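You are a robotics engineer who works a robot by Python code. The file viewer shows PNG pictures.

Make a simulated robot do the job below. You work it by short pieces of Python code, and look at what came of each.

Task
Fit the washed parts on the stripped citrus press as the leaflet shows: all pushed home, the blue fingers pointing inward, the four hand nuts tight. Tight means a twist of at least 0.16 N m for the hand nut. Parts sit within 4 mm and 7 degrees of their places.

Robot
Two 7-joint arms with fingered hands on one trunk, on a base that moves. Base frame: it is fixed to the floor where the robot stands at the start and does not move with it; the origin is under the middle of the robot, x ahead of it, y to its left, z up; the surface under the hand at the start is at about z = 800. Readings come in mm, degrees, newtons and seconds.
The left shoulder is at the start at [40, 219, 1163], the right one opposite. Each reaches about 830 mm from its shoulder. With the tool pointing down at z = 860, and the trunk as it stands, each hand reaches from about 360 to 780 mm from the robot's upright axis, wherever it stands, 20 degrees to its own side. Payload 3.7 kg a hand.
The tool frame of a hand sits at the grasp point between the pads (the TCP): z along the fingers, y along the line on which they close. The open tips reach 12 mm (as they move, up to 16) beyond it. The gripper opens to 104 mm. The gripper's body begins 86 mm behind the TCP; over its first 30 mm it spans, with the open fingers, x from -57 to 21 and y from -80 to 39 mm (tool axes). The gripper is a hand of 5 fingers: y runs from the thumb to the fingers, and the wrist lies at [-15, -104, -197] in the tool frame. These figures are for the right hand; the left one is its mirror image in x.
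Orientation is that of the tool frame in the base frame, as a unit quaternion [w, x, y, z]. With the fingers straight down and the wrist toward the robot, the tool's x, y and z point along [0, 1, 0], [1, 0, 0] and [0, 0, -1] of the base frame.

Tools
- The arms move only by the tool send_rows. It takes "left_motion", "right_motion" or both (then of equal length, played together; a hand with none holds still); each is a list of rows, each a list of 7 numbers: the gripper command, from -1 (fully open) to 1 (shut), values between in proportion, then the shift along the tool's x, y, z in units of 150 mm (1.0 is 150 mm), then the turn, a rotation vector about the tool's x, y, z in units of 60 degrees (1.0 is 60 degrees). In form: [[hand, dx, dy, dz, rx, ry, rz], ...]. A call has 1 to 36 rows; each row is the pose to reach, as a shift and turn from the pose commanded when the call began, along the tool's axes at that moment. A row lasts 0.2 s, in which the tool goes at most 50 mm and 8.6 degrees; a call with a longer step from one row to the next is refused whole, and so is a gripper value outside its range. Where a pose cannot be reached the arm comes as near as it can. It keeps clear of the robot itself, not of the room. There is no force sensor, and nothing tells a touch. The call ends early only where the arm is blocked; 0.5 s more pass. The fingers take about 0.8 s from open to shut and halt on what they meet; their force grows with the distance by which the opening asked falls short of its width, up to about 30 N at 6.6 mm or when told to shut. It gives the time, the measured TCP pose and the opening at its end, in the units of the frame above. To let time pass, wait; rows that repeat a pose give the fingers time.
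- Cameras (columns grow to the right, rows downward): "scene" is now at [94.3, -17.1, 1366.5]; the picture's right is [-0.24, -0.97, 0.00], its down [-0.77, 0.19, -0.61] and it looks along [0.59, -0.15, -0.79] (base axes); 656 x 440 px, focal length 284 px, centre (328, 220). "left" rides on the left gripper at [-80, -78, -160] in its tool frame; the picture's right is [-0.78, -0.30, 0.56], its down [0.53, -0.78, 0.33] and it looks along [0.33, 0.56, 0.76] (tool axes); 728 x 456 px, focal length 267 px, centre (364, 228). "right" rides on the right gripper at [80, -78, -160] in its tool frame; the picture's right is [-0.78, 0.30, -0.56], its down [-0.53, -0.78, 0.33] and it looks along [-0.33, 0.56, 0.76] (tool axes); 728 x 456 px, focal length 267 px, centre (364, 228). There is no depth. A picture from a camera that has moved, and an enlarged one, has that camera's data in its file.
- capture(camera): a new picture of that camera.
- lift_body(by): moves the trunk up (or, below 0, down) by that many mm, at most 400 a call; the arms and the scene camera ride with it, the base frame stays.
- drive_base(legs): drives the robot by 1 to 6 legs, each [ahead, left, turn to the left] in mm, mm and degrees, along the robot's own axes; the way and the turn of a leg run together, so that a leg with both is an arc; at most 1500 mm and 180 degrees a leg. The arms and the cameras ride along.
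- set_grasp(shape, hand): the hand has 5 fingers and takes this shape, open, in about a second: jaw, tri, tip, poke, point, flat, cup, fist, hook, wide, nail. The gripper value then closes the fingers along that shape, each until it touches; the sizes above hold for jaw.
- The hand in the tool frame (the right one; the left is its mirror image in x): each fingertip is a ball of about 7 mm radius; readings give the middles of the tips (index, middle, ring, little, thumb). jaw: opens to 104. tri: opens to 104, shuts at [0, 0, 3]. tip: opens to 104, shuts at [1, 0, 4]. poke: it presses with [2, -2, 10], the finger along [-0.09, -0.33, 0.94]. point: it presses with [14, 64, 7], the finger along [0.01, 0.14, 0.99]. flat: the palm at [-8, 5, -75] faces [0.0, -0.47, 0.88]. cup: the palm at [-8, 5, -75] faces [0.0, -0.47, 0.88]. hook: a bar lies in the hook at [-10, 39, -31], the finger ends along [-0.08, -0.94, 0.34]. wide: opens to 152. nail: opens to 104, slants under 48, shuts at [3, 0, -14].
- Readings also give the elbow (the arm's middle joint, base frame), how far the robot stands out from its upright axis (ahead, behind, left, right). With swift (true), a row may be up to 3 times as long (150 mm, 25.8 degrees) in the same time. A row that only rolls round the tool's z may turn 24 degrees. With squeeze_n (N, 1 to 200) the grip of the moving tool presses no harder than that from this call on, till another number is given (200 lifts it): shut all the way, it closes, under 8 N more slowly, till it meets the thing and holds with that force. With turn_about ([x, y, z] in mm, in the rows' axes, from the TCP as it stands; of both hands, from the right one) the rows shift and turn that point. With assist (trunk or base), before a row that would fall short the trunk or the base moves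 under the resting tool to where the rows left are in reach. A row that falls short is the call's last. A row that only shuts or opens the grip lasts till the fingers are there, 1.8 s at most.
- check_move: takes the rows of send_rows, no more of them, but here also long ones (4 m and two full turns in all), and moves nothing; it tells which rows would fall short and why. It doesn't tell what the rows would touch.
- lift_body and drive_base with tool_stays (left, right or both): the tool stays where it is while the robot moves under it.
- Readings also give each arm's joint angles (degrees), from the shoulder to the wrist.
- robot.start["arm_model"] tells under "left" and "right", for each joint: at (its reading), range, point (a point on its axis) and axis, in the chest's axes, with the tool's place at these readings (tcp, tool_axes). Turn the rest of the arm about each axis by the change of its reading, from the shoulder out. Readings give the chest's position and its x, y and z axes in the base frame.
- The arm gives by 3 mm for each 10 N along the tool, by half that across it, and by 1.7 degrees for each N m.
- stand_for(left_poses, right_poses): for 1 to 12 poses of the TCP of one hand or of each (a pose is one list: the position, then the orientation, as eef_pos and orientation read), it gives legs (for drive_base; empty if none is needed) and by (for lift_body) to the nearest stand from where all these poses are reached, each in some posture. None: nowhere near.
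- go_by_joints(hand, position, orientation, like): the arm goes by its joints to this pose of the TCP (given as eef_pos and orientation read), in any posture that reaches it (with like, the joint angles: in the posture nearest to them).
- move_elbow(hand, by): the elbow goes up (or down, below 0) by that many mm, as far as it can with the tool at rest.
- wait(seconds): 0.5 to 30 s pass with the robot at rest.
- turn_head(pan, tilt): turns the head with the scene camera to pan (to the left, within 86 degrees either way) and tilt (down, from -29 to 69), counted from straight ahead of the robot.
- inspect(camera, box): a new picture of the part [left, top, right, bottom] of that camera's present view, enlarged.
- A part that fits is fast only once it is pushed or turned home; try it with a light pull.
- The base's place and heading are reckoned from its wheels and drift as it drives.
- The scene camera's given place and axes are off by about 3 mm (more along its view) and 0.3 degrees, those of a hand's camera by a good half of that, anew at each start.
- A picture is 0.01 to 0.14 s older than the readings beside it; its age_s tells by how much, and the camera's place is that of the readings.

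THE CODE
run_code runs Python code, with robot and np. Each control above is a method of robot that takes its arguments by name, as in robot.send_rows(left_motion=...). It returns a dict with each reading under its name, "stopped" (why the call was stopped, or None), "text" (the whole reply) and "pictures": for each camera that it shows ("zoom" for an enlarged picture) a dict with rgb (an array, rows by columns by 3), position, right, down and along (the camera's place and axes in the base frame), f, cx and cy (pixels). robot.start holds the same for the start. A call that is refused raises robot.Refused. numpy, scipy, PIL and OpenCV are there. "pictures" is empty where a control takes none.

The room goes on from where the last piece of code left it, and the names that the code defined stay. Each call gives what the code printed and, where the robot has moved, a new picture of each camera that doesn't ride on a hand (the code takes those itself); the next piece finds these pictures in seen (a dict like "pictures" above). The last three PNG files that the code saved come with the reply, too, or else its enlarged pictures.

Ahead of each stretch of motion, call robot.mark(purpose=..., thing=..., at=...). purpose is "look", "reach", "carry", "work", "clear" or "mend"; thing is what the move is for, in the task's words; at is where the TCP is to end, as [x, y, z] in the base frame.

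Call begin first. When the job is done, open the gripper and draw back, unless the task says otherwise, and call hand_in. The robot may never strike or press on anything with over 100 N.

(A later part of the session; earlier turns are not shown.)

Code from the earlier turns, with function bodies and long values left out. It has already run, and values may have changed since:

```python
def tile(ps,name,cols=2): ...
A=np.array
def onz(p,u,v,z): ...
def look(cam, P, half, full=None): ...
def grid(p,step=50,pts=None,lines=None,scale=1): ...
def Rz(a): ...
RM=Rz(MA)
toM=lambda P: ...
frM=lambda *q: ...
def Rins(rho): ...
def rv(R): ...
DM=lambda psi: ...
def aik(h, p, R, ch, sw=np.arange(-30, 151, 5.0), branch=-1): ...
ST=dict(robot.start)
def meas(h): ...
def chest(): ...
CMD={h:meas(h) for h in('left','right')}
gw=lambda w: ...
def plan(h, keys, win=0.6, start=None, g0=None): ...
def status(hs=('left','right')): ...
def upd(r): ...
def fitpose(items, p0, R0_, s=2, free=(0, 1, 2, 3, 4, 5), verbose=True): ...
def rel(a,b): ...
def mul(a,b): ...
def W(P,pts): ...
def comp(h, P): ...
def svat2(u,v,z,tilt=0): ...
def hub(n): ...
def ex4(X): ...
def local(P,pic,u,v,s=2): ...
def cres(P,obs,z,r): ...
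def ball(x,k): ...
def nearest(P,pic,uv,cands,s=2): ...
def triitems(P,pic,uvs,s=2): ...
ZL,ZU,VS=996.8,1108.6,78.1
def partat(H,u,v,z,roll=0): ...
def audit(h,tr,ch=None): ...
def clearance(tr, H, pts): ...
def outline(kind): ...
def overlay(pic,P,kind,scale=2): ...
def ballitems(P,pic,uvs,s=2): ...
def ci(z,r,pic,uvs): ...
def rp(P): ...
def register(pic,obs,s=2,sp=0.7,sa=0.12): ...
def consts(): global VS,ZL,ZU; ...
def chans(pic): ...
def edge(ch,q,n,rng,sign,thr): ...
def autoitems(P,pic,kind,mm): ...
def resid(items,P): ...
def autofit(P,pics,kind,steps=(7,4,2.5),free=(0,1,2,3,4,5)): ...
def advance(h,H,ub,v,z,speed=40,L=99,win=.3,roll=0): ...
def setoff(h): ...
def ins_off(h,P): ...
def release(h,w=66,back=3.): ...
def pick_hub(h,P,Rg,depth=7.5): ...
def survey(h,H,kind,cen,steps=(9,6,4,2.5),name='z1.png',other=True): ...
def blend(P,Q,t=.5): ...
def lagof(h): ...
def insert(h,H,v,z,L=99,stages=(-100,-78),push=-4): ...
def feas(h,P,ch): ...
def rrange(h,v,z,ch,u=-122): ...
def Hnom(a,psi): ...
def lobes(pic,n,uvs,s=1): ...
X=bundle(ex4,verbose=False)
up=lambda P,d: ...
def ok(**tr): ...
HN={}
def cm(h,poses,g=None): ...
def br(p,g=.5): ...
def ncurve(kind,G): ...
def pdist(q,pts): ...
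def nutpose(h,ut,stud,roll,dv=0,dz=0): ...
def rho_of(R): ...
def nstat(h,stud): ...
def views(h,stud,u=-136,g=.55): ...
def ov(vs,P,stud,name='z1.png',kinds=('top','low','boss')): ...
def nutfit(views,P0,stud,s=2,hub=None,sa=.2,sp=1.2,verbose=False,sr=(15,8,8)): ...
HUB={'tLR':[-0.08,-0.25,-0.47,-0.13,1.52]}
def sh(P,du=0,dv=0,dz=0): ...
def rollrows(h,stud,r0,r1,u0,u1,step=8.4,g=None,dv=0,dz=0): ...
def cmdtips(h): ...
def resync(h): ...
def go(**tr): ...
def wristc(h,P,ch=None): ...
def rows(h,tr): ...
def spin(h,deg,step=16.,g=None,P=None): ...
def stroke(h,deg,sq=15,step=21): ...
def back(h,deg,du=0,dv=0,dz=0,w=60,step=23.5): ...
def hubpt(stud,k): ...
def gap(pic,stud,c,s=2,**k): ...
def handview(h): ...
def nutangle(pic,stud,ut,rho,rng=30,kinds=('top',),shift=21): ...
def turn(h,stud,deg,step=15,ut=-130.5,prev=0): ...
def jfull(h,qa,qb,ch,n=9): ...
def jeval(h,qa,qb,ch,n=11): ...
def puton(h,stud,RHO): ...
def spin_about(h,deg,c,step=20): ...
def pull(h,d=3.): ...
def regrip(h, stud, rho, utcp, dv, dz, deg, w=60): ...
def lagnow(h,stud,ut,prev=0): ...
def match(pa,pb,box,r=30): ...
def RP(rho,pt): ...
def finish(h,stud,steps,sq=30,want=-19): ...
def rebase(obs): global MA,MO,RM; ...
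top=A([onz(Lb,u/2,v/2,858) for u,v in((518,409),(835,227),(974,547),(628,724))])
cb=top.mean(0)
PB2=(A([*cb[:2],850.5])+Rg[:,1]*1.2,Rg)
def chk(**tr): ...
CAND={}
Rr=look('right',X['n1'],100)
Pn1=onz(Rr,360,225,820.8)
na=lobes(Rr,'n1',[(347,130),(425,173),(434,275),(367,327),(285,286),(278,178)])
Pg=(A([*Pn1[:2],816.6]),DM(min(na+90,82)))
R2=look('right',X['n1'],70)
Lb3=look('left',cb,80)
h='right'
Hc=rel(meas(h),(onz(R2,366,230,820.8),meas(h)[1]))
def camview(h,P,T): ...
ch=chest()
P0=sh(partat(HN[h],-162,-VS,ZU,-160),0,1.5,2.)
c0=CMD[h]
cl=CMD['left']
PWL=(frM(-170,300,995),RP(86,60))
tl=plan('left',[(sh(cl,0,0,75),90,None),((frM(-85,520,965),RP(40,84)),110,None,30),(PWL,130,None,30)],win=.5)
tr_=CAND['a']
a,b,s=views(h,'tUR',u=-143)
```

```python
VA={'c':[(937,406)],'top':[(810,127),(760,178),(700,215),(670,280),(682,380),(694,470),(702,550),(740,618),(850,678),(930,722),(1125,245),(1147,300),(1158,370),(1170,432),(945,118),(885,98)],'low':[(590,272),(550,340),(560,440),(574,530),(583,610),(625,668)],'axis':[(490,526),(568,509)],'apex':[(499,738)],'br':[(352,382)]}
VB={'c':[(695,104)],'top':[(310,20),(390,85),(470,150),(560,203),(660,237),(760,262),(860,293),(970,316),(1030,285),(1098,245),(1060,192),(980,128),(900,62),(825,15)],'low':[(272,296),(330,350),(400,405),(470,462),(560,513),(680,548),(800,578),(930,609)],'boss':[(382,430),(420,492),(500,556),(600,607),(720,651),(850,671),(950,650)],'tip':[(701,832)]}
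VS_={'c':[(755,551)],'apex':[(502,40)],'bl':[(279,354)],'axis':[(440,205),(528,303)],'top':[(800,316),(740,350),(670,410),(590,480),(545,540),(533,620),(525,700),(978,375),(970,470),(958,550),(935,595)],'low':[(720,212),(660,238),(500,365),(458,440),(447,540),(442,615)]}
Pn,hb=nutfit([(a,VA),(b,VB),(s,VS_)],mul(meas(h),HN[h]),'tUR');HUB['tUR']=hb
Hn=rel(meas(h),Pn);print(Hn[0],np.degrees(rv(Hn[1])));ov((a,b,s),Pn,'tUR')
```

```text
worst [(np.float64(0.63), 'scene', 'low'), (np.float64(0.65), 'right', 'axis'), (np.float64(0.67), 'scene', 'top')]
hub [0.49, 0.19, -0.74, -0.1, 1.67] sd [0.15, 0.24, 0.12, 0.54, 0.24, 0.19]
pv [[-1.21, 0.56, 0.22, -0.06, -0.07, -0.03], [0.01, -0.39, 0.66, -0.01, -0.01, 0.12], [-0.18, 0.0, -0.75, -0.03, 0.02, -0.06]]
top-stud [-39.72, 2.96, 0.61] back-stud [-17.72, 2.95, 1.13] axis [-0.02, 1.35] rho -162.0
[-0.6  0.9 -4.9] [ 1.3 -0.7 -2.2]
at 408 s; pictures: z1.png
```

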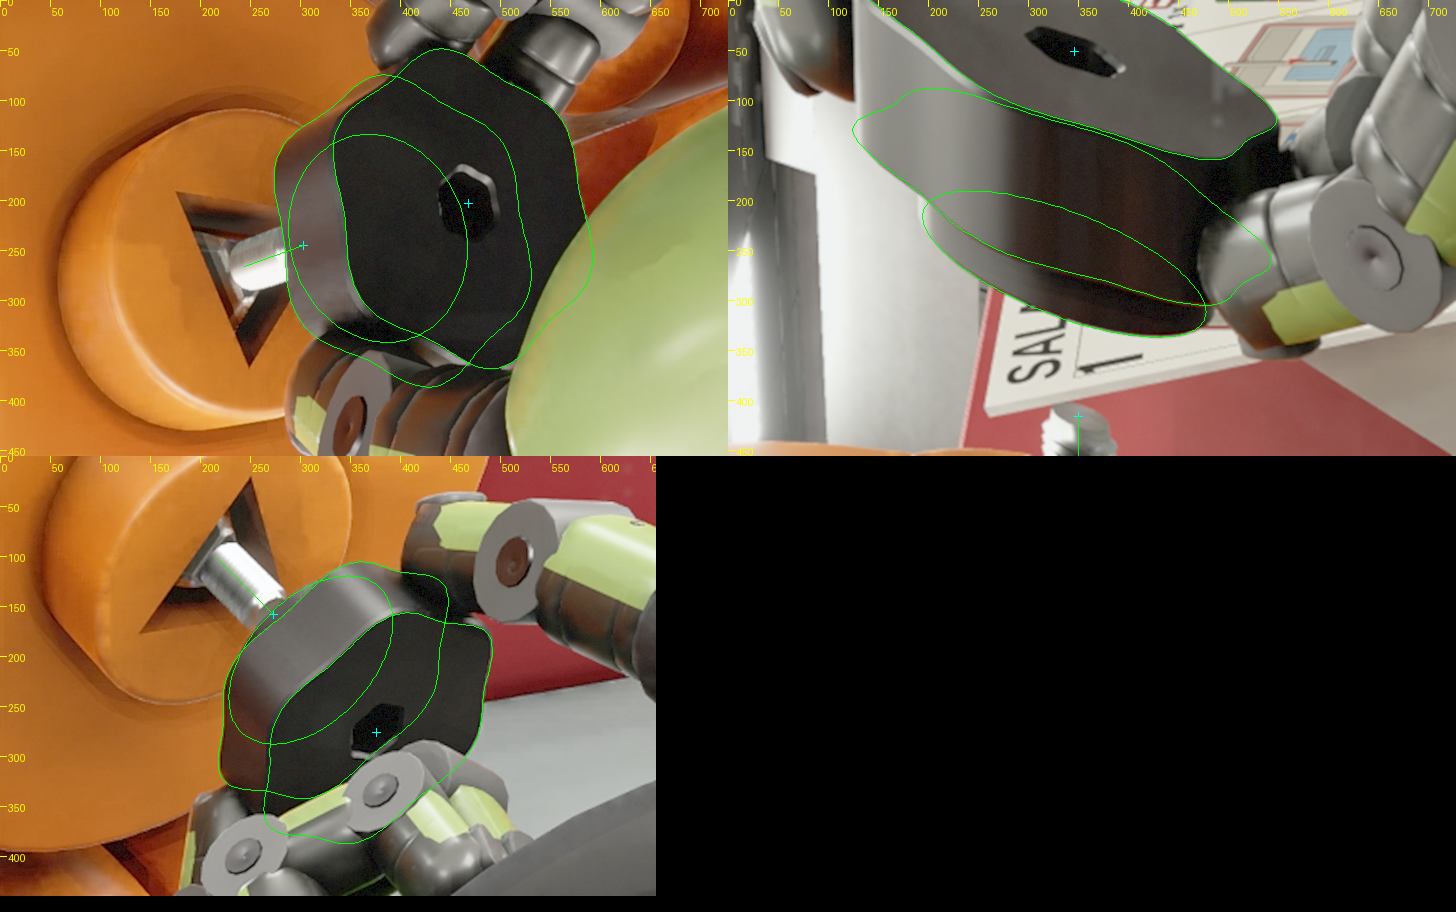

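```python
HN[h]=(Hn[0]+A([0,-.3,0]),Rz(-2.2));setoff(h);RHO=rho_of(Pn[1])
if puton(h,'tUR',RHO):
    print(toM(CMD[h][0]),np.degrees(CMD[h][1][:,2]@RM))
    robot.mark(purpose='work',thing='hand nut',at=list(CMD[h][0]))
    spin_about(h,263,(-.7,-.3),19)
    lg,im=lagnow(h,'tUR',-133,-2)
    a3,b3,s3=views(h,'tUR',u=-125)
    pull(h,3.3)
    a4,b4,s4=views(h,'tUR',u=-125);tile([br(s4),im,br(b3),br(b4)],'z1.png')
```

```text
nut top [-18.98, -2.02, -0.09] axis [0.2, -0.2] rho -162.1 lag [0.43, 2.0, 0.11] w 32.1 [[7.7, 21.9, 4.1], [-9.1, 23.7, 3.8], [-1.3, -25.3, 3.0]]
nut top [-9.39, -0.01, -0.29] axis [0.2, -0.2] rho -162.1 lag [0.34, -0.01, 0.31] w 32.1 [[7.7, 21.9, 4.1], [-9.1, 23.7, 3.8], [-1.3, -25.3, 3.0]]
[-126.5  -80.  1110.8] [57.3  0.2  0.1]
None 413.6 []
right M [-126.   -77.8 1113.5] err [0.5 2.1 1.6] [ 0.1 -0.2 -0. ] w 31.3 q [ 21   4  -5 134 -36 -80 120] elb [-469.   -2.  867.]
rho 103.2 lag -4.8 nut mod60 38.4
moved [-0.4  0.1 -0.2] err [2.9 2.2 1.4]
at 414 s; pictures: scene, z1.png
```

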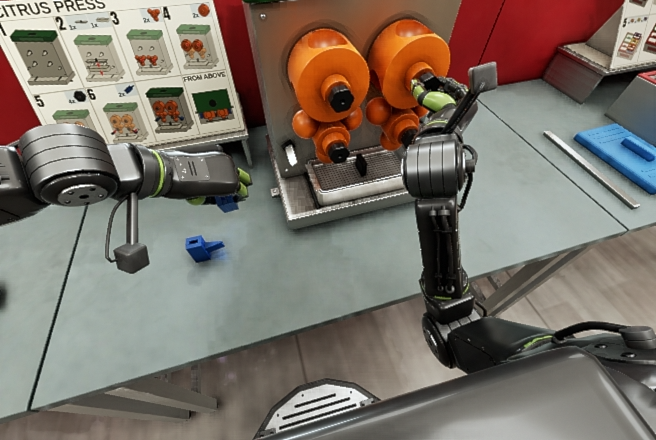

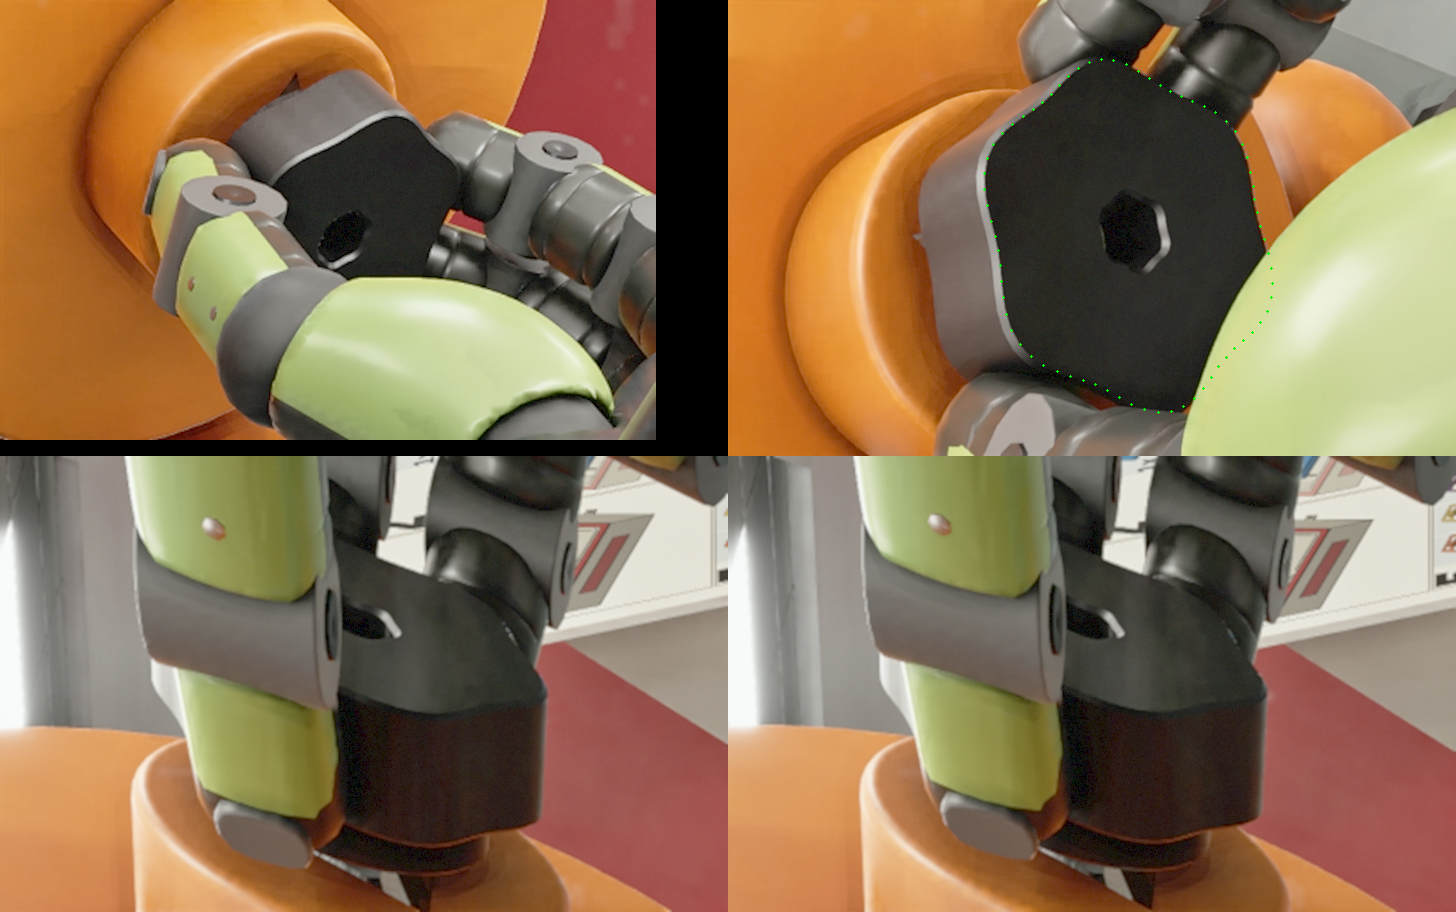

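```python
ut=gap(s4,'tUR',(344,239),s=1,apex=(296,73))
robot.mark(purpose='work',thing='hand nut',at=list(frM(-126,-VS,ZU)))
ims=[];prev=103.
for k in range(2):
    regrip(h,'tUR',-198,-127.0+1.05*k,-1.,.6,prev+198);stroke(h,300,12);prev=102
    lg,im=lagnow(h,'tUR',-132+k,-3);s6=views(h,'tUR',u=-125)[2];ims+=[im,br(s6)]
    if abs(lg+3)>9: break
tile(ims[-4:],'z1.png')
```

```text
[[0.0, 0.0]]
top at -9.22 from tip, gap 3.21, miss 0.4 px
t 419.9 rows 14 chest z 1154.8
right M [-127.3  -79.3 1112.4] err [-0.3 -0.3  1. ] [0.2 0.2 0.1] w 51.4 q [ -20  137   15  132 -133   46   86] elb [-511. -193. 1369.]
grip 34.6 [[9.8, 22.3, 3.4], [-8.8, 23.9, 4.0], [1.0, -26.2, 2.7]]
Traceback (most recent call last):
  File "code189", line 5, in <module>
    regrip(h,'tUR',-198,-127.0+1.05*k,-1.,.6,prev+198);stroke(h,300,12);prev=102
                                                       ~~~~~~^^^^^^^^^^
  File "code137", line 8, in stroke
    go(**{h:spin(h,deg,step)});print('end ',A(ST[h+'_fingertips'])[[0,1,4]].tolist())
    ~~^^^^^^^^^^^^^^^^^^^^^^^^
  File "code129", line 9, in go
    if 'every row is in reach' not in c: raise RuntimeError('not sent: '+c.split('\n')[0])
                                         ^^^^^^^^^^^^^^^^^^^^^^^^^^^^^^^^^^^^^^^^^^^^^^^^^
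RuntimeError: not sent: right hand would fall short: row 14, 15 (row 14: joint 1, 5, 6 at its end (1 is at the shoulder); short by 2.0 mm and 21.0 degrees; another posture of the arm reaches the last pose; with assist the robot looks for a place from which the rows are in reach)
at 421 s; pictures: scene
```

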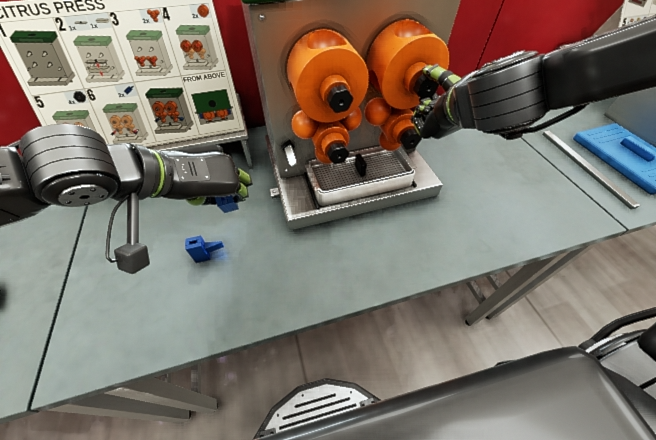

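```python
ch=chest();p0=CMD[h][0]
for rho in (-198,-170,-140,-110,-80,-50):
    o=aik(h,p0,Rins(rho),ch,np.arange(40,150,1.),branch=1);k=int(np.argmax([x[1][1] for x in o]))
    print(rho,'max j2',o[k][0],o[k][1].round(),'behind' if o[k][1][0]<-10 or o[k][1][0]>170 else 'front',[(int(t),q.round().astype(int).tolist()) for t,q,m,e in o[::25]][:3])
for st in (8.4,12,16,20,23.5):
    print(st,chk(right=spin(h,300,st))[:170])
```

```text
-198 max j2 87.0 [ 101.   70.  -90.  132. -134.   79.   54.] front [(40, [41, 42, -14, 132, -152, 106, 19]), (65, [57, 62, -39, 132, -140, 93, 38]), (90, [108, 70, -99, 132, -133, 77, 56])]
-170 max j2 83.0 [ 102.   78.  -89.  128. -119.   59.   62.] front [(40, [38, 49, -7, 128, -129, 92, 39]), (65, [51, 70, -31, 128, -122, 73, 53]), (90, [129, 77, -119, 128, -118, 53, 66])]
-140 max j2 82.0 [ 103.   85.  -94.  124. -101.   36.   65.] front [(40, [27, 54, 4, 124, -111, 73, 53]), (65, [31, 75, -14, 124, -104, 51, 60]), (90, [155, 81, -149, 124, -100, 29, 68])]
-110 max j2 85.0 [ 124.   89. -123.  120.  -61.   14.   45.] front [(40, [15, 53, 12, 120, -95, 54, 60]), (65, [8, 74, 4, 120, -83, 31, 59]), (90, [174, 85, -175, 120, -47, 11, 33])]
-80 max j2 90.0 [ 20.  90. -29. 118.  48.  17. -45.] front [(40, [6, 49, 15, 118, -78, 36, 62]), (65, [-2, 69, 7, 118, -44, 16, 38]), (90, [20, 90, -29, 118, 48, 17, -45])]
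-50 max j2 96.0 [ 77.  86. -97. 117.  81.  40. -57.] front [(40, [1, 44, 12, 117, -52, 19, 54]), (65, [-3, 64, 0, 117, 38, 15, -27]), (90, [21, 84, -37, 117, 76, 34, -55])]
8.4 right hand would fall short: row 32, 33, 34, 35, 36 (row 32: joint 1, 5, 6 at its end (1 is at the shoulder); short by 2.0 mm and 9.0 degrees; another posture of the arm 
12 right hand would fall short: row 22, 23, 24, 25 (row 22: joint 1, 5, 6 at its end (1 is at the shoulder); short by 1.0 mm and 6.0 degrees; another posture of the arm reac
16 right hand would fall short: row 17, 18, 19 (row 17: joint 1, 5, 6 at its end (1 is at the shoulder); short by 2.0 mm and 10.0 degrees; another posture of the arm reaches
20 right hand would fall short: row 14, 15 (row 14: joint 1, 5, 6 at its end (1 is at the shoulder); short by 2.0 mm and 21.0 degrees; another posture of the arm reaches the
23.5 right hand would fall short: row 12, 13 (row 12: joint 1, 5, 6 at its end (1 is at the shoulder); short by 1.0 mm and 19.0 degrees; another posture of the arm reaches the
at 421 s; pictures: scene
```

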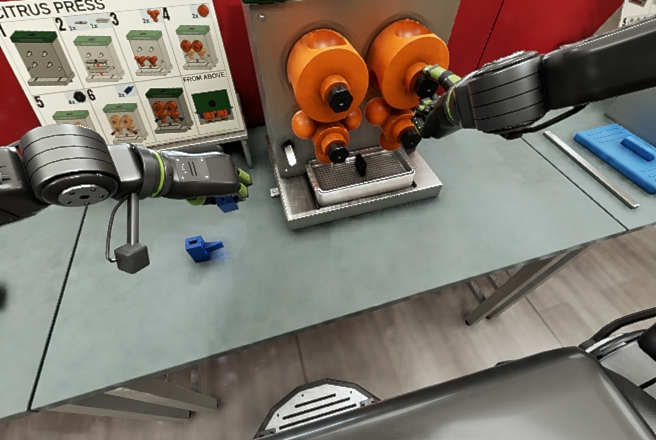

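```python
go(right=spin(h,113,20))
c=chk(right=spin(h,187,20));print(c[:150])
if 'every' not in c:
    r=upd(robot.move_elbow(hand='right',by=float(1000-ST['right_elbow'][2])));print(r['stopped'],r['time']);status([h])
    c=chk(right=spin(h,187,20));print(c[:150])
```

```text
t 423.0 rows 6 chest z 1155.2
right M [-126.8  -78.9 1110.1] err [ 0.2  0.1 -1.3] [0.2 0.2 0.2] w 33.5 q [ -3  74   6 118 -41  15  34] elb [-600. -280. 1071.]
every row is in reach
at 423 s; pictures: scene
```

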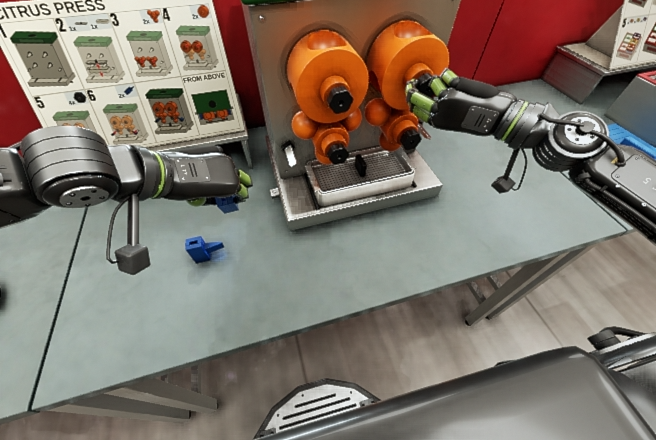

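```python
go(right=spin(h,187,21));lg,im=lagnow(h,'tUR',-131.3,-3);ims=[im,br(views(h,'tUR',u=-125)[2])]
def spin2(h,deg,first=113):
    if 'every' in chk(**{h:spin(h,deg,21)}): go(**{h:spin(h,deg,21)})
    else: go(**{h:spin(h,first,20)});go(**{h:spin(h,deg-first,21)})
regrip(h,'tUR',-198,-126.0,-1.,.6,300)
go(right=[(1.,*CMD[h])],squeeze_n=12,quiet=True);spin2(h,300)
lg,im=lagnow(h,'tUR',-130.3,-3);ims+=[im,br(views(h,'tUR',u=-125)[2])];tile(ims,'z1.png')
```

```text
t 426.6 rows 9 chest z 1154.0
right M [-125.8  -76.8 1113.3] err [1.2 2.2 1.9] [ 0.2 -0.1  0.3] w 32.1 q [ 22  12 -10 134 -34 -85 127] elb [-469.  -44.  875.]
rho 102.2 lag -8.0 nut mod60 34.2
t 431.7 rows 14 chest z 1152.4
right M [-125.6  -79.2 1111.8] err [ 0.4 -0.2  0.4] [ 0.1  0.2 -0. ] w 48.9 q [ -20  138   15  132 -133   46   86] elb [-511. -191. 1372.]
t 436.0 rows 6 chest z 1155.5
right M [-127.   -77.9 1110.4] err [-1.   1.1 -1. ] [ 0.2  0.  -0.1] w 32.5 q [ -5  80   4 118 -10  12   6] elb [-596. -288. 1101.]
t 440.0 rows 9 chest z 1154.9
right M [-125.9  -78.6 1113.9] err [0.1 0.4 2.5] [ 0.2 -0.1  0. ] w 32.3 q [ 23  12 -10 134 -34 -86 127] elb [-468.  -46.  876.]
rho 102.2 lag -6.8 nut mod60 35.5
at 440 s; pictures: scene, z1.png
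```

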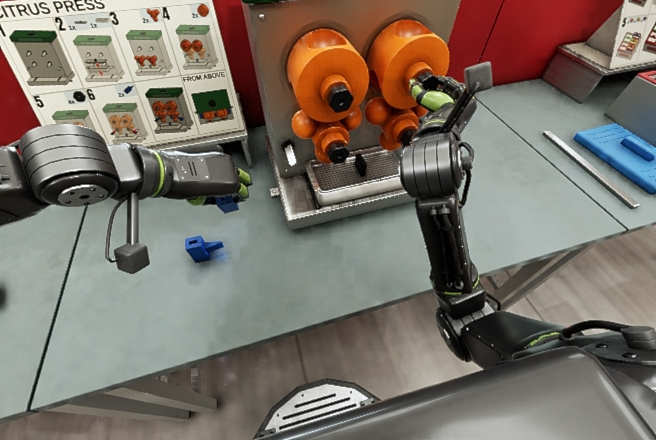

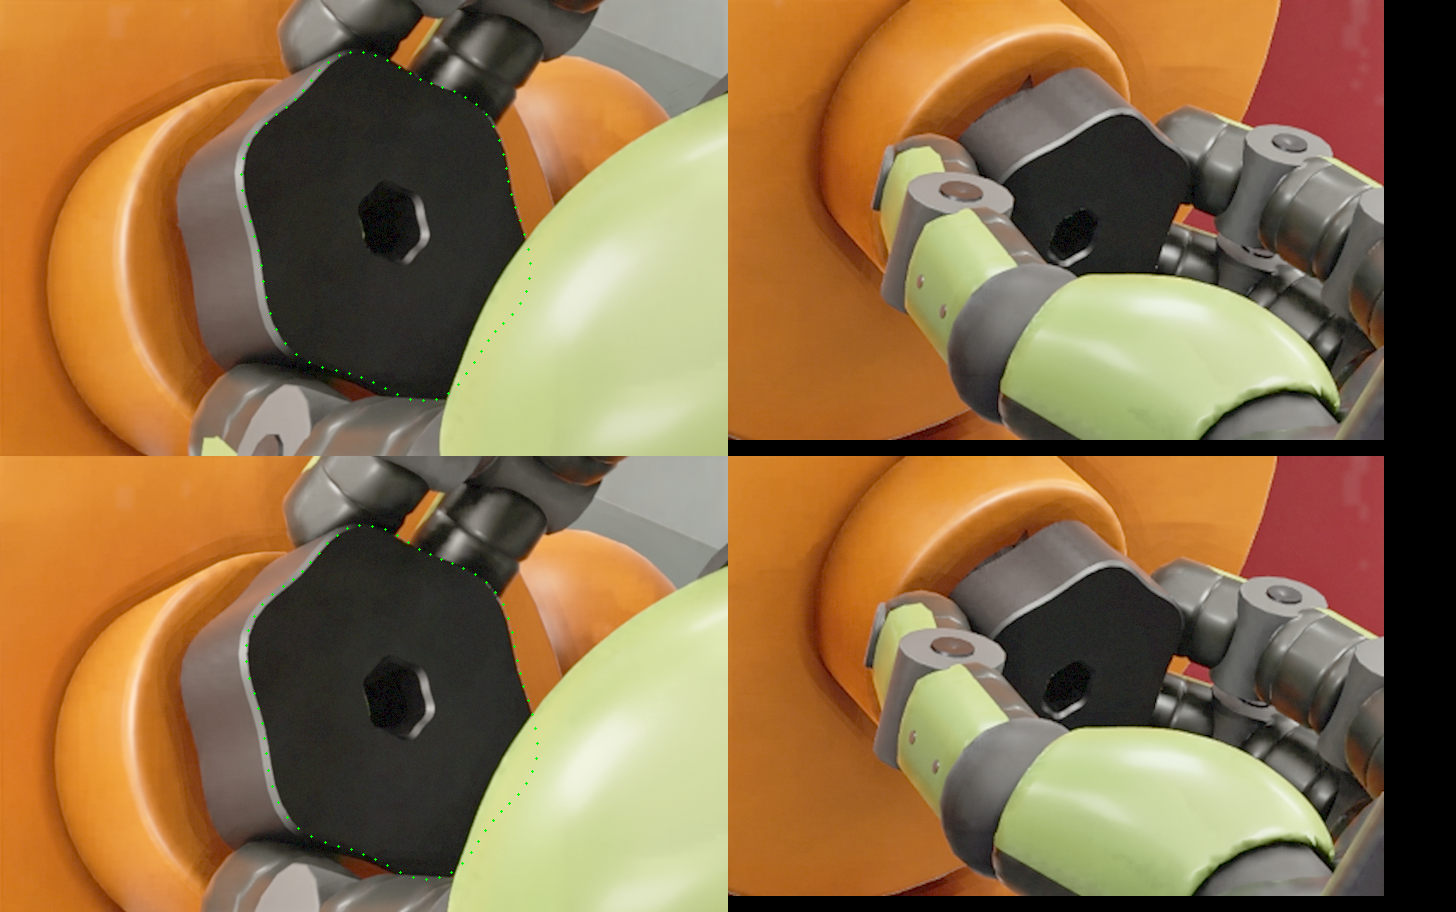

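```python
regrip(h,'tUR',-202,-125.2,-1.,.6,304)
lg=finish(h,'tUR',(117,100,40,14,9),want=-17)
```

```text
t 446.9 rows 14 chest z 1154.5
right M [-124.4  -79.7 1112.5] err [ 0.8 -0.7  1.1] [-0.  -0.1 -0. ] w 51.4 q [ -19  143   12  132 -136   45   90] elb [-504. -166. 1387.]
rho 158.0 lag -3.8 nut mod60 34.2
t 450.8 rho -84.7 nut -88.2 (mod60 31.8) lag -3.5 rollerr 0.26 poserr [ 0.4  2.3 -3.1] w 27.6 [[9.0, 22.0, 4.2], [-8.8, 24.1, 3.6], [1.2, -24.1, 2.7]] [ -4  83   2 118   0  12  -2]
t 452.2 rho 15.0 nut 12.4 (mod60 12.4) lag -2.6 rollerr -0.01 poserr [1.3 3.8 1. ] w 27.2 [[8.5, 20.5, 4.0], [-10.1, 23.1, 3.5], [2.4, -23.6, 3.0]] [  4   6  13 123  18  -3   7]
t 454.8 rho 54.9 nut 47.8 (mod60 47.8) lag -7.1 rollerr -0.10 poserr [1.4 3.4 3.4] w 25.7 [[8.5, 20.5, 4.0], [-8.9, 22.3, 3.9], [-1.0, -25.3, 2.7]] [  8  12  -4 129 -53 -43 107]
t 455.7 rho 68.7 nut 53.8 (mod60 53.8) lag -15.0 rollerr -0.26 poserr [0.4 4.4 5.4] w 25.3 [[9.0, 19.9, 4.2], [-8.1, 23.6, 3.8], [-3.6, -23.1, 3.5]] [ 12  13  -8 131 -48 -57 112]
t 456.4 rho 76.9 nut 54.7 (mod60 54.7) lag -22.2 rollerr -1.08 poserr [1.6 3.6 6.8] w 24.7 [[9.9, 18.1, 3.9], [-6.9, 25.0, 4.0], [-6.2, -23.6, 2.1]] [ 15  12  -9 131 -46 -64 116]
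at 456 s; pictures: scene, z1.png
```

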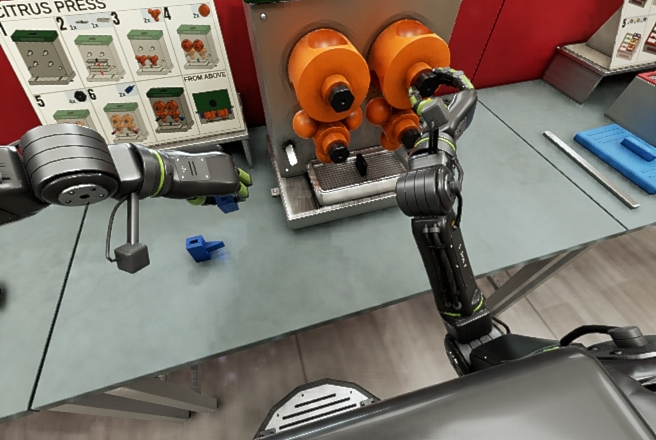

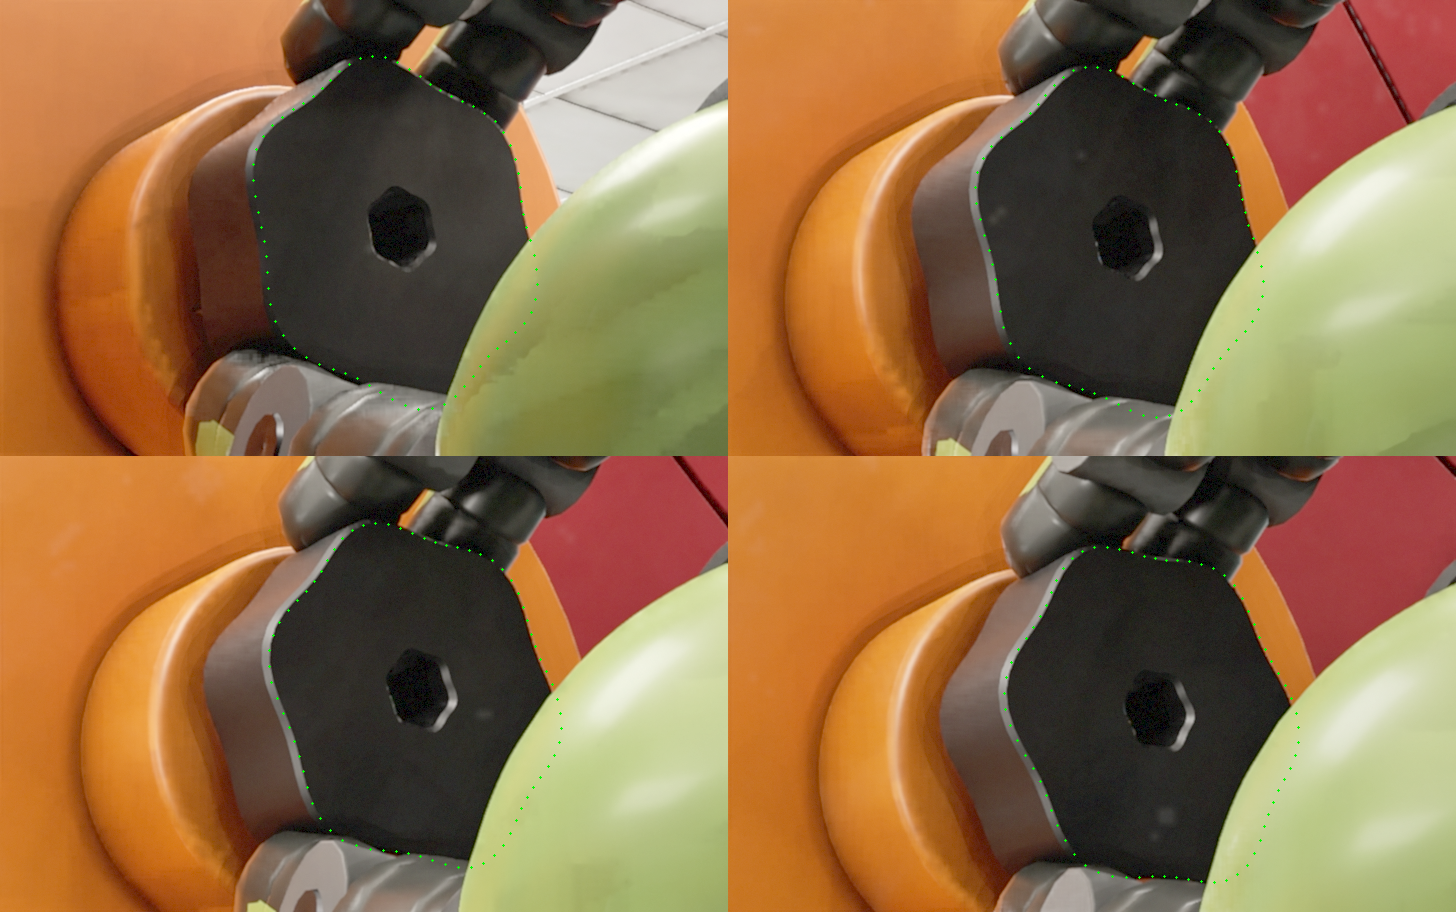

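```python
c0=CMD[h];PL=(frM(-126.2,-VS-.6,ZL+1.0),Rins(-6))
t=[(gw(60),*c0)]*2+plan(h,[((frM(-156,-VS,ZU-3),Rins(64)),130,None,41),((frM(-156,-VS,ZL+4),Rins(6)),130,gw(56),41),(PL,80,gw(54),41)],win=.3,g0=gw(60))
for x in t: print(toM(x[1]).round(),end=' ')
robot.mark(purpose='reach',thing='hand nut',at=list(PL[0]))
go(right=t)
sz=look('scene',frM(-125,-VS,ZU),28);an,im0,sc=nutangle(sz,'tUR',-130,-3.4);print('UR',an)
lg,im=lagnow(h,'tLR',-130,3);tile([im0,im],'z1.png')
```

```text
[-125.  -79. 1111.] [-125.  -79. 1111.] [-130.  -79. 1111.] [-146.  -78. 1109.] [-155.  -78. 1102.] [-156.  -78. 1089.] [-156.  -78. 1075.] [-156.  -78. 1062.] [-156.  -78. 1047.] [-156.  -78. 1034.] [-156.  -78. 1020.] [-154.  -78. 1007.] [-145.  -78. 1002.] [-131.  -79. 1000.] [-126.  -79. 1000.] t 460.7 rows 15 chest z 1153.5
right M [-126.4  -78.9 1000.1] err [-0.2 -0.2  0.4] [-0.  -0.1 -0. ] w 54.1 q [  -3   46  -17  107 -118  -43  147] elb [-603. -198.  930.]
UR -4.145442443259721
rho -6.0 lag 1.8 nut mod60 55.8
at 461 s; pictures: scene, z1.png
```

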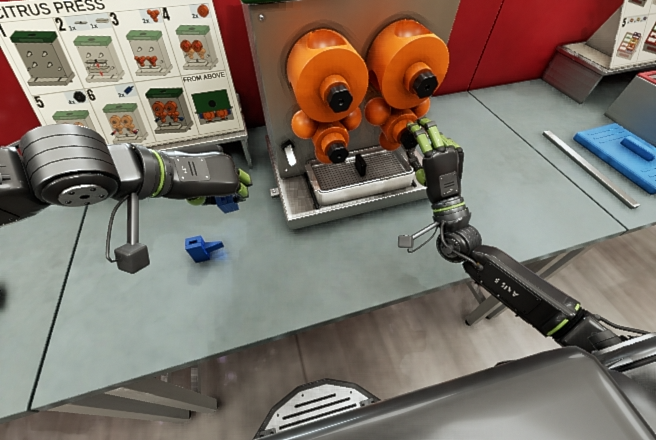

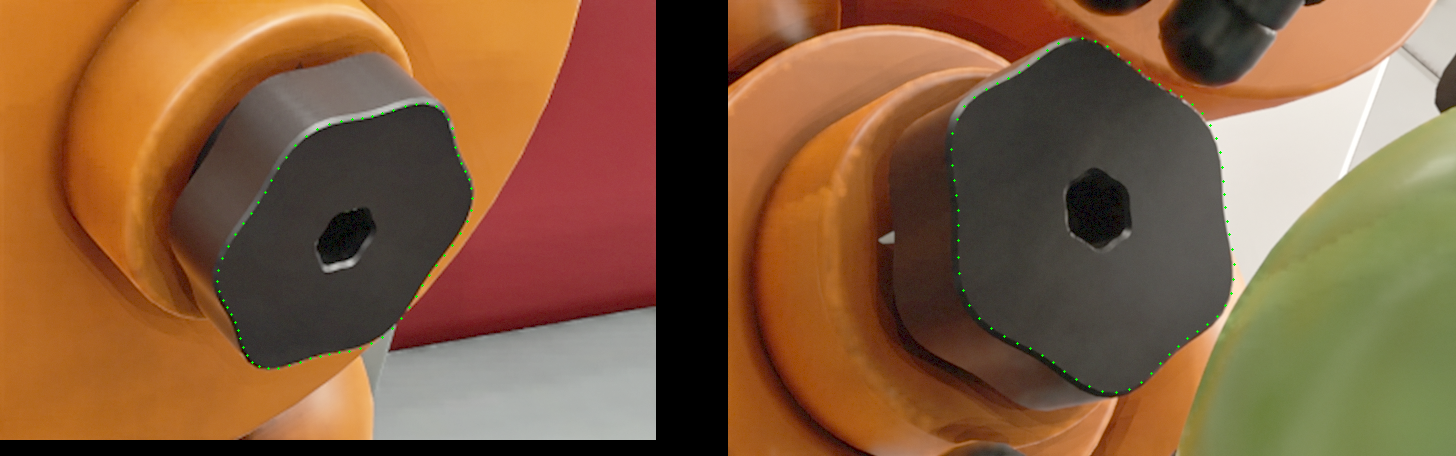

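```python
robot.mark(purpose='work',thing='hand nut',at=list(CMD[h][0]))
lg=finish(h,'tLR',(22,),want=-17)
```

```text
rho -5.9 lag 1.8 nut mod60 55.9
t 463.6 rho 15.3 nut -4.7 (mod60 55.3) lag -20.0 rollerr -0.71 poserr [0.7 0.7 1. ] w 26.8 [[10.5, 21.3, 3.2], [-8.4, 23.9, 3.2], [-11.7, -24.2, 2.1]] [  -3   37  -16  109 -107  -44  148]
at 464 s; pictures: scene, z1.png
```

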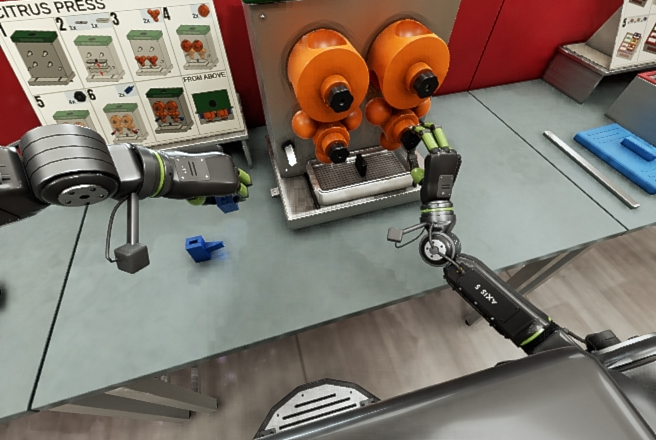

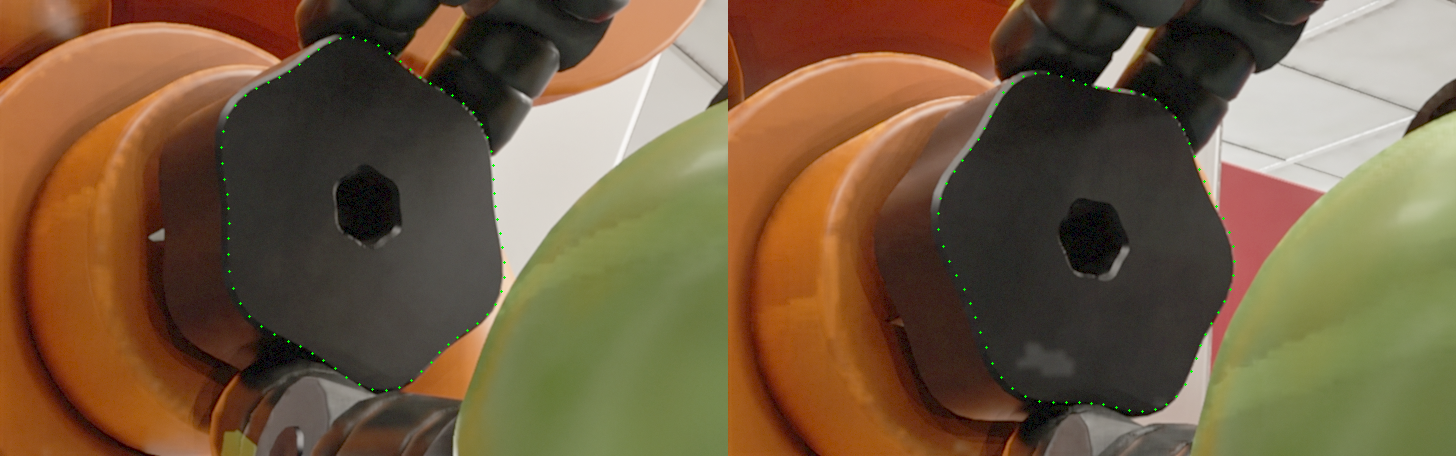

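```python
Lb4=look('left',meas('left')[0]+meas('left')[1][:,2]*12,80)
HB={'left':rel(PB2,(cb,PB2[1]))};print(HB['left'][0])
BX,BY,BL=15.77,13.77,58.8
def bpts(s=1): return {f'{e}{a}{b}':A([BX*(1 if a=='w' else -1)*s,BY*(1 if b=='f' else -1),0 if e=='T' else BL]) for e in'TB' for a in'wo' for b in'ft'}
def blines(s=1):
    p=bpts(s);L=[[p[e+k] for k in('wf','of','ot','wt','wf')] for e in'TB']+[[p['T'+k],p['B'+k]] for k in('wf','of','ot','wt')]
    L+=[[A([8.3*a,4.35*b,z]) for a,b in((1,1),(-1,1),(-1,-1),(1,-1),(1,1))] for z in(0,BL)];return [A(l) for l in L]
Pb=mul(meas('left'),HB['left']);grid(br(Lb4,.8),scale=2,lines=[W(Pb,l) for l in blines()]).save('z1.png')
ch=chest()
for rho,pt,u,v,z in ((-30,45,-215,-20,960),(-45,30,-200,-30,960),(-60,30,-200,-30,960),(-45,50,-205,-20,950),(-60,50,-205,-20,950),(-30,60,-210,-20,940),(-45,65,-210,-30,930)):
    P=(frM(u,v,z),RP(rho,pt));print(rho,pt,u,v,z,camview('right',P,frM(-85,160,951)),round(feas('right',P,ch)),toM(P[0]+P[1]@A([80,-78,-160])).round())
for k in ('pLa','pLb','pLc','pLta','pLtb','pLtc','pLtd','pRa','pRb','pRta','pRtb'): print(k,toM(X[k]),end='; ')
```

```text
[ 0.  -1.2 -7.5]
-30 45 -215 -20 960 (283, 127, 356, 59) 4 [-404.   10.  997.]
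-45 30 -200 -30 960 (293, 135, 362, 58) 12 [-394.  -29.  943.]
-60 30 -200 -30 960 (330, 149, 377, 42) 13 [-393.  -58.  946.]
-45 50 -205 -20 950 (335, 130, 360, 47) 9 [-393.  -19. 1001.]
-60 50 -205 -20 950 (369, 151, 373, 23) 13 [-391.  -48. 1003.]
-30 60 -210 -20 940 (317, 99, 342, 59) 7 [-383.   10. 1025.]
-45 65 -210 -30 930 (369, 103, 358, 42) 14 [-379.  -29. 1028.]
pLa [-17.6 155.5 959.3]; pLb [-18.7 169.1 952. ]; pLc [-18.2 151.4 952.5]; pLta [-76.6 156.  956.4]; pLtb [-76.1 166.1 950.5]; pLtc [-76.2 154.3 953.4]; pLtd [-75.9 164.5 947.2]; pRa [ -19.  -154.9  959.2]; pRb [ -17.6 -169.4  950.6]; pRta [ -76.4 -156.   956. ]; pRtb [ -74.3 -166.8  949.6];
at 464 s; pictures: z1.png
```

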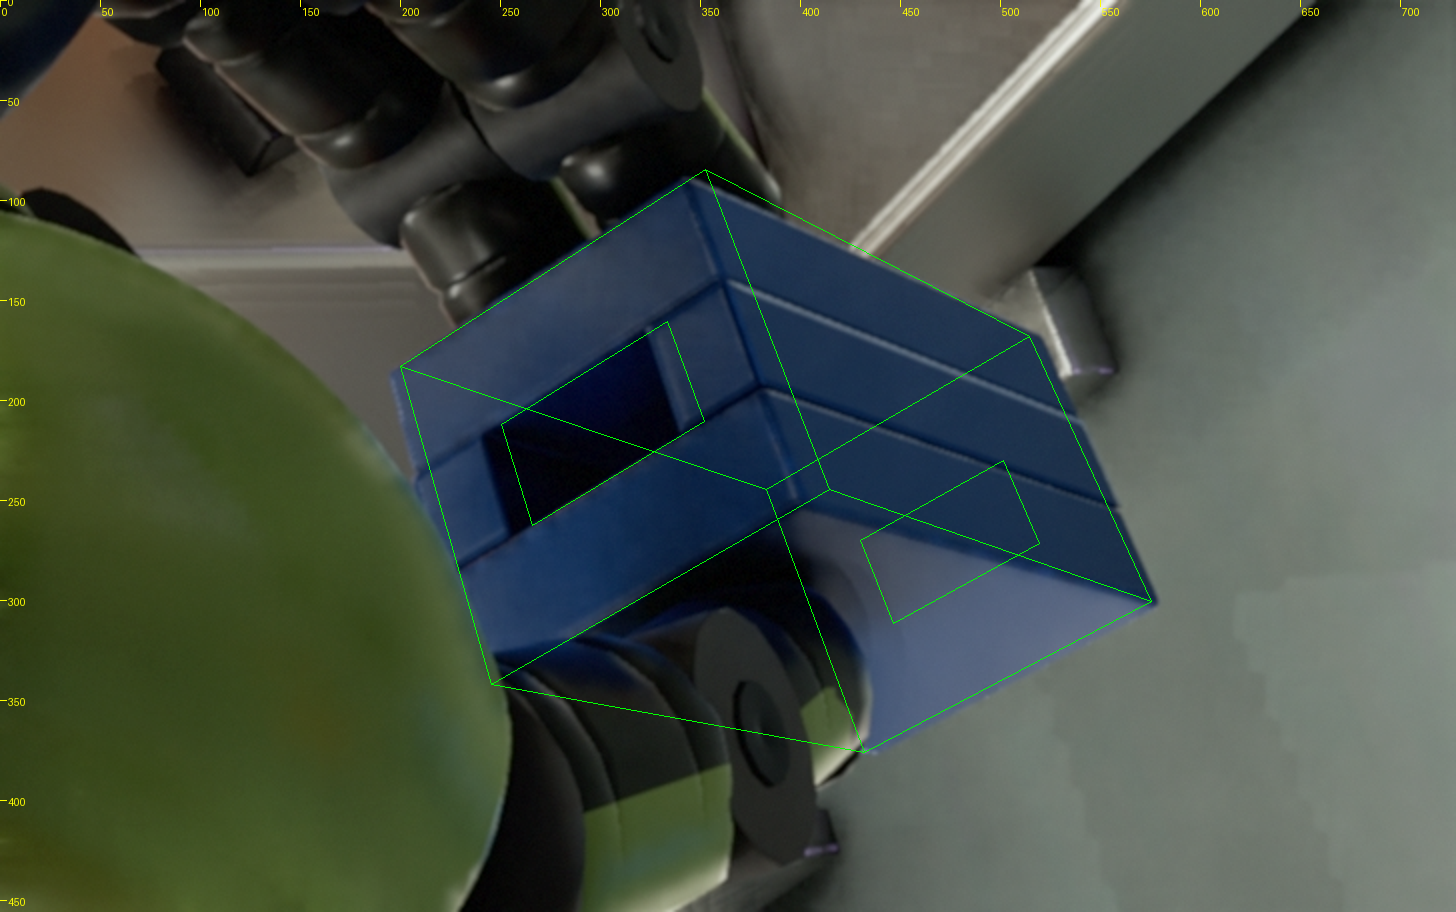

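```python
bp=bpts(1)
it=[('p',bp[k],Lb4,u,v) for k,(u,v) in dict(Twf=(390,372),Tof=(690,177),Tot=(797,503),Bof=(1035,333),Bot=(1158,603),Bwt=(872,755)).items()]
Pb=fitpose(it,*Pb);HB['left']=rel(meas('left'),Pb);print(HB['left'][0],np.degrees(rv(HB['left'][1])))
PEG={'left':(160.3,951.9,150.),'right':(-160.5,951.9,-150.)}
v_,z_,r_=PEG['left'];P0=sh(partat(HB['left'],-152,v_,z_,r_),0,-1,1.5)
tl=plan('left',[((frM(-178,235,975),RP(122,28)),150,None,38),(sh(P0,-14,6,2),130,None,38),(P0,60,None)],win=.4)
cr=CMD['right'];PWR=(frM(-200,-45,955),RP(-45,45))
tr_=[(gw(60),*cr)]*2+plan('right',[(sh(cr,-34),130,None),(PWR,120,gw(50),38)],win=.4,g0=gw(60))
audit('left',tl);audit('right',tr_)
robot.mark(purpose='carry',thing='blue finger',at=list(P0[0]))
go(left=tl,right=tr_)
C=frM(-100,v_,z_)
a=look('left',C,95);b=look('right',C,50);s=look('scene',C,40)
grid(br(a,.7),scale=2).save('z1.png');grid(br(b,.7),scale=2).save('z2.png');grid(br(s,.7),scale=2).save('z3.png')
```

```text
res [-0.1  0.  -0.3  0.   0.4 -0.1  0.3  0.1 -0.2  0.1 -0.  -0.2]
[ 1.4 -1.4 -8.4] [ 0.4 -2.4  0.9]
margins [20, 19, 18, 17, 17, 16, 16, 16, 18, 20, 22, 25, 28, 30, 30]
margins [27, 27, 27, 27, 29, 27, 25, 23, 21, 19, 17, 16, 14, 13, 12, 12]
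t 467.5 rows 16 chest z 1154.0
left M [-143.   158.9  951.5] err [ 0.6 -0.5 -0.1] [-0.2  0.  -0. ] w 21.4 q [  96    5 -117  114   21  -75  -31] elb [-266.  460. 1180.]
right M [-198.8  -44.2  956. ] err [1.2 0.8 1. ] [ 0.  0. -0.] w 51.0 q [-62  87  39 133 -18 -14  64] elb [-614. -293. 1139.]
at 467 s; pictures: scene, z1.png, z2.png, z3.png
```

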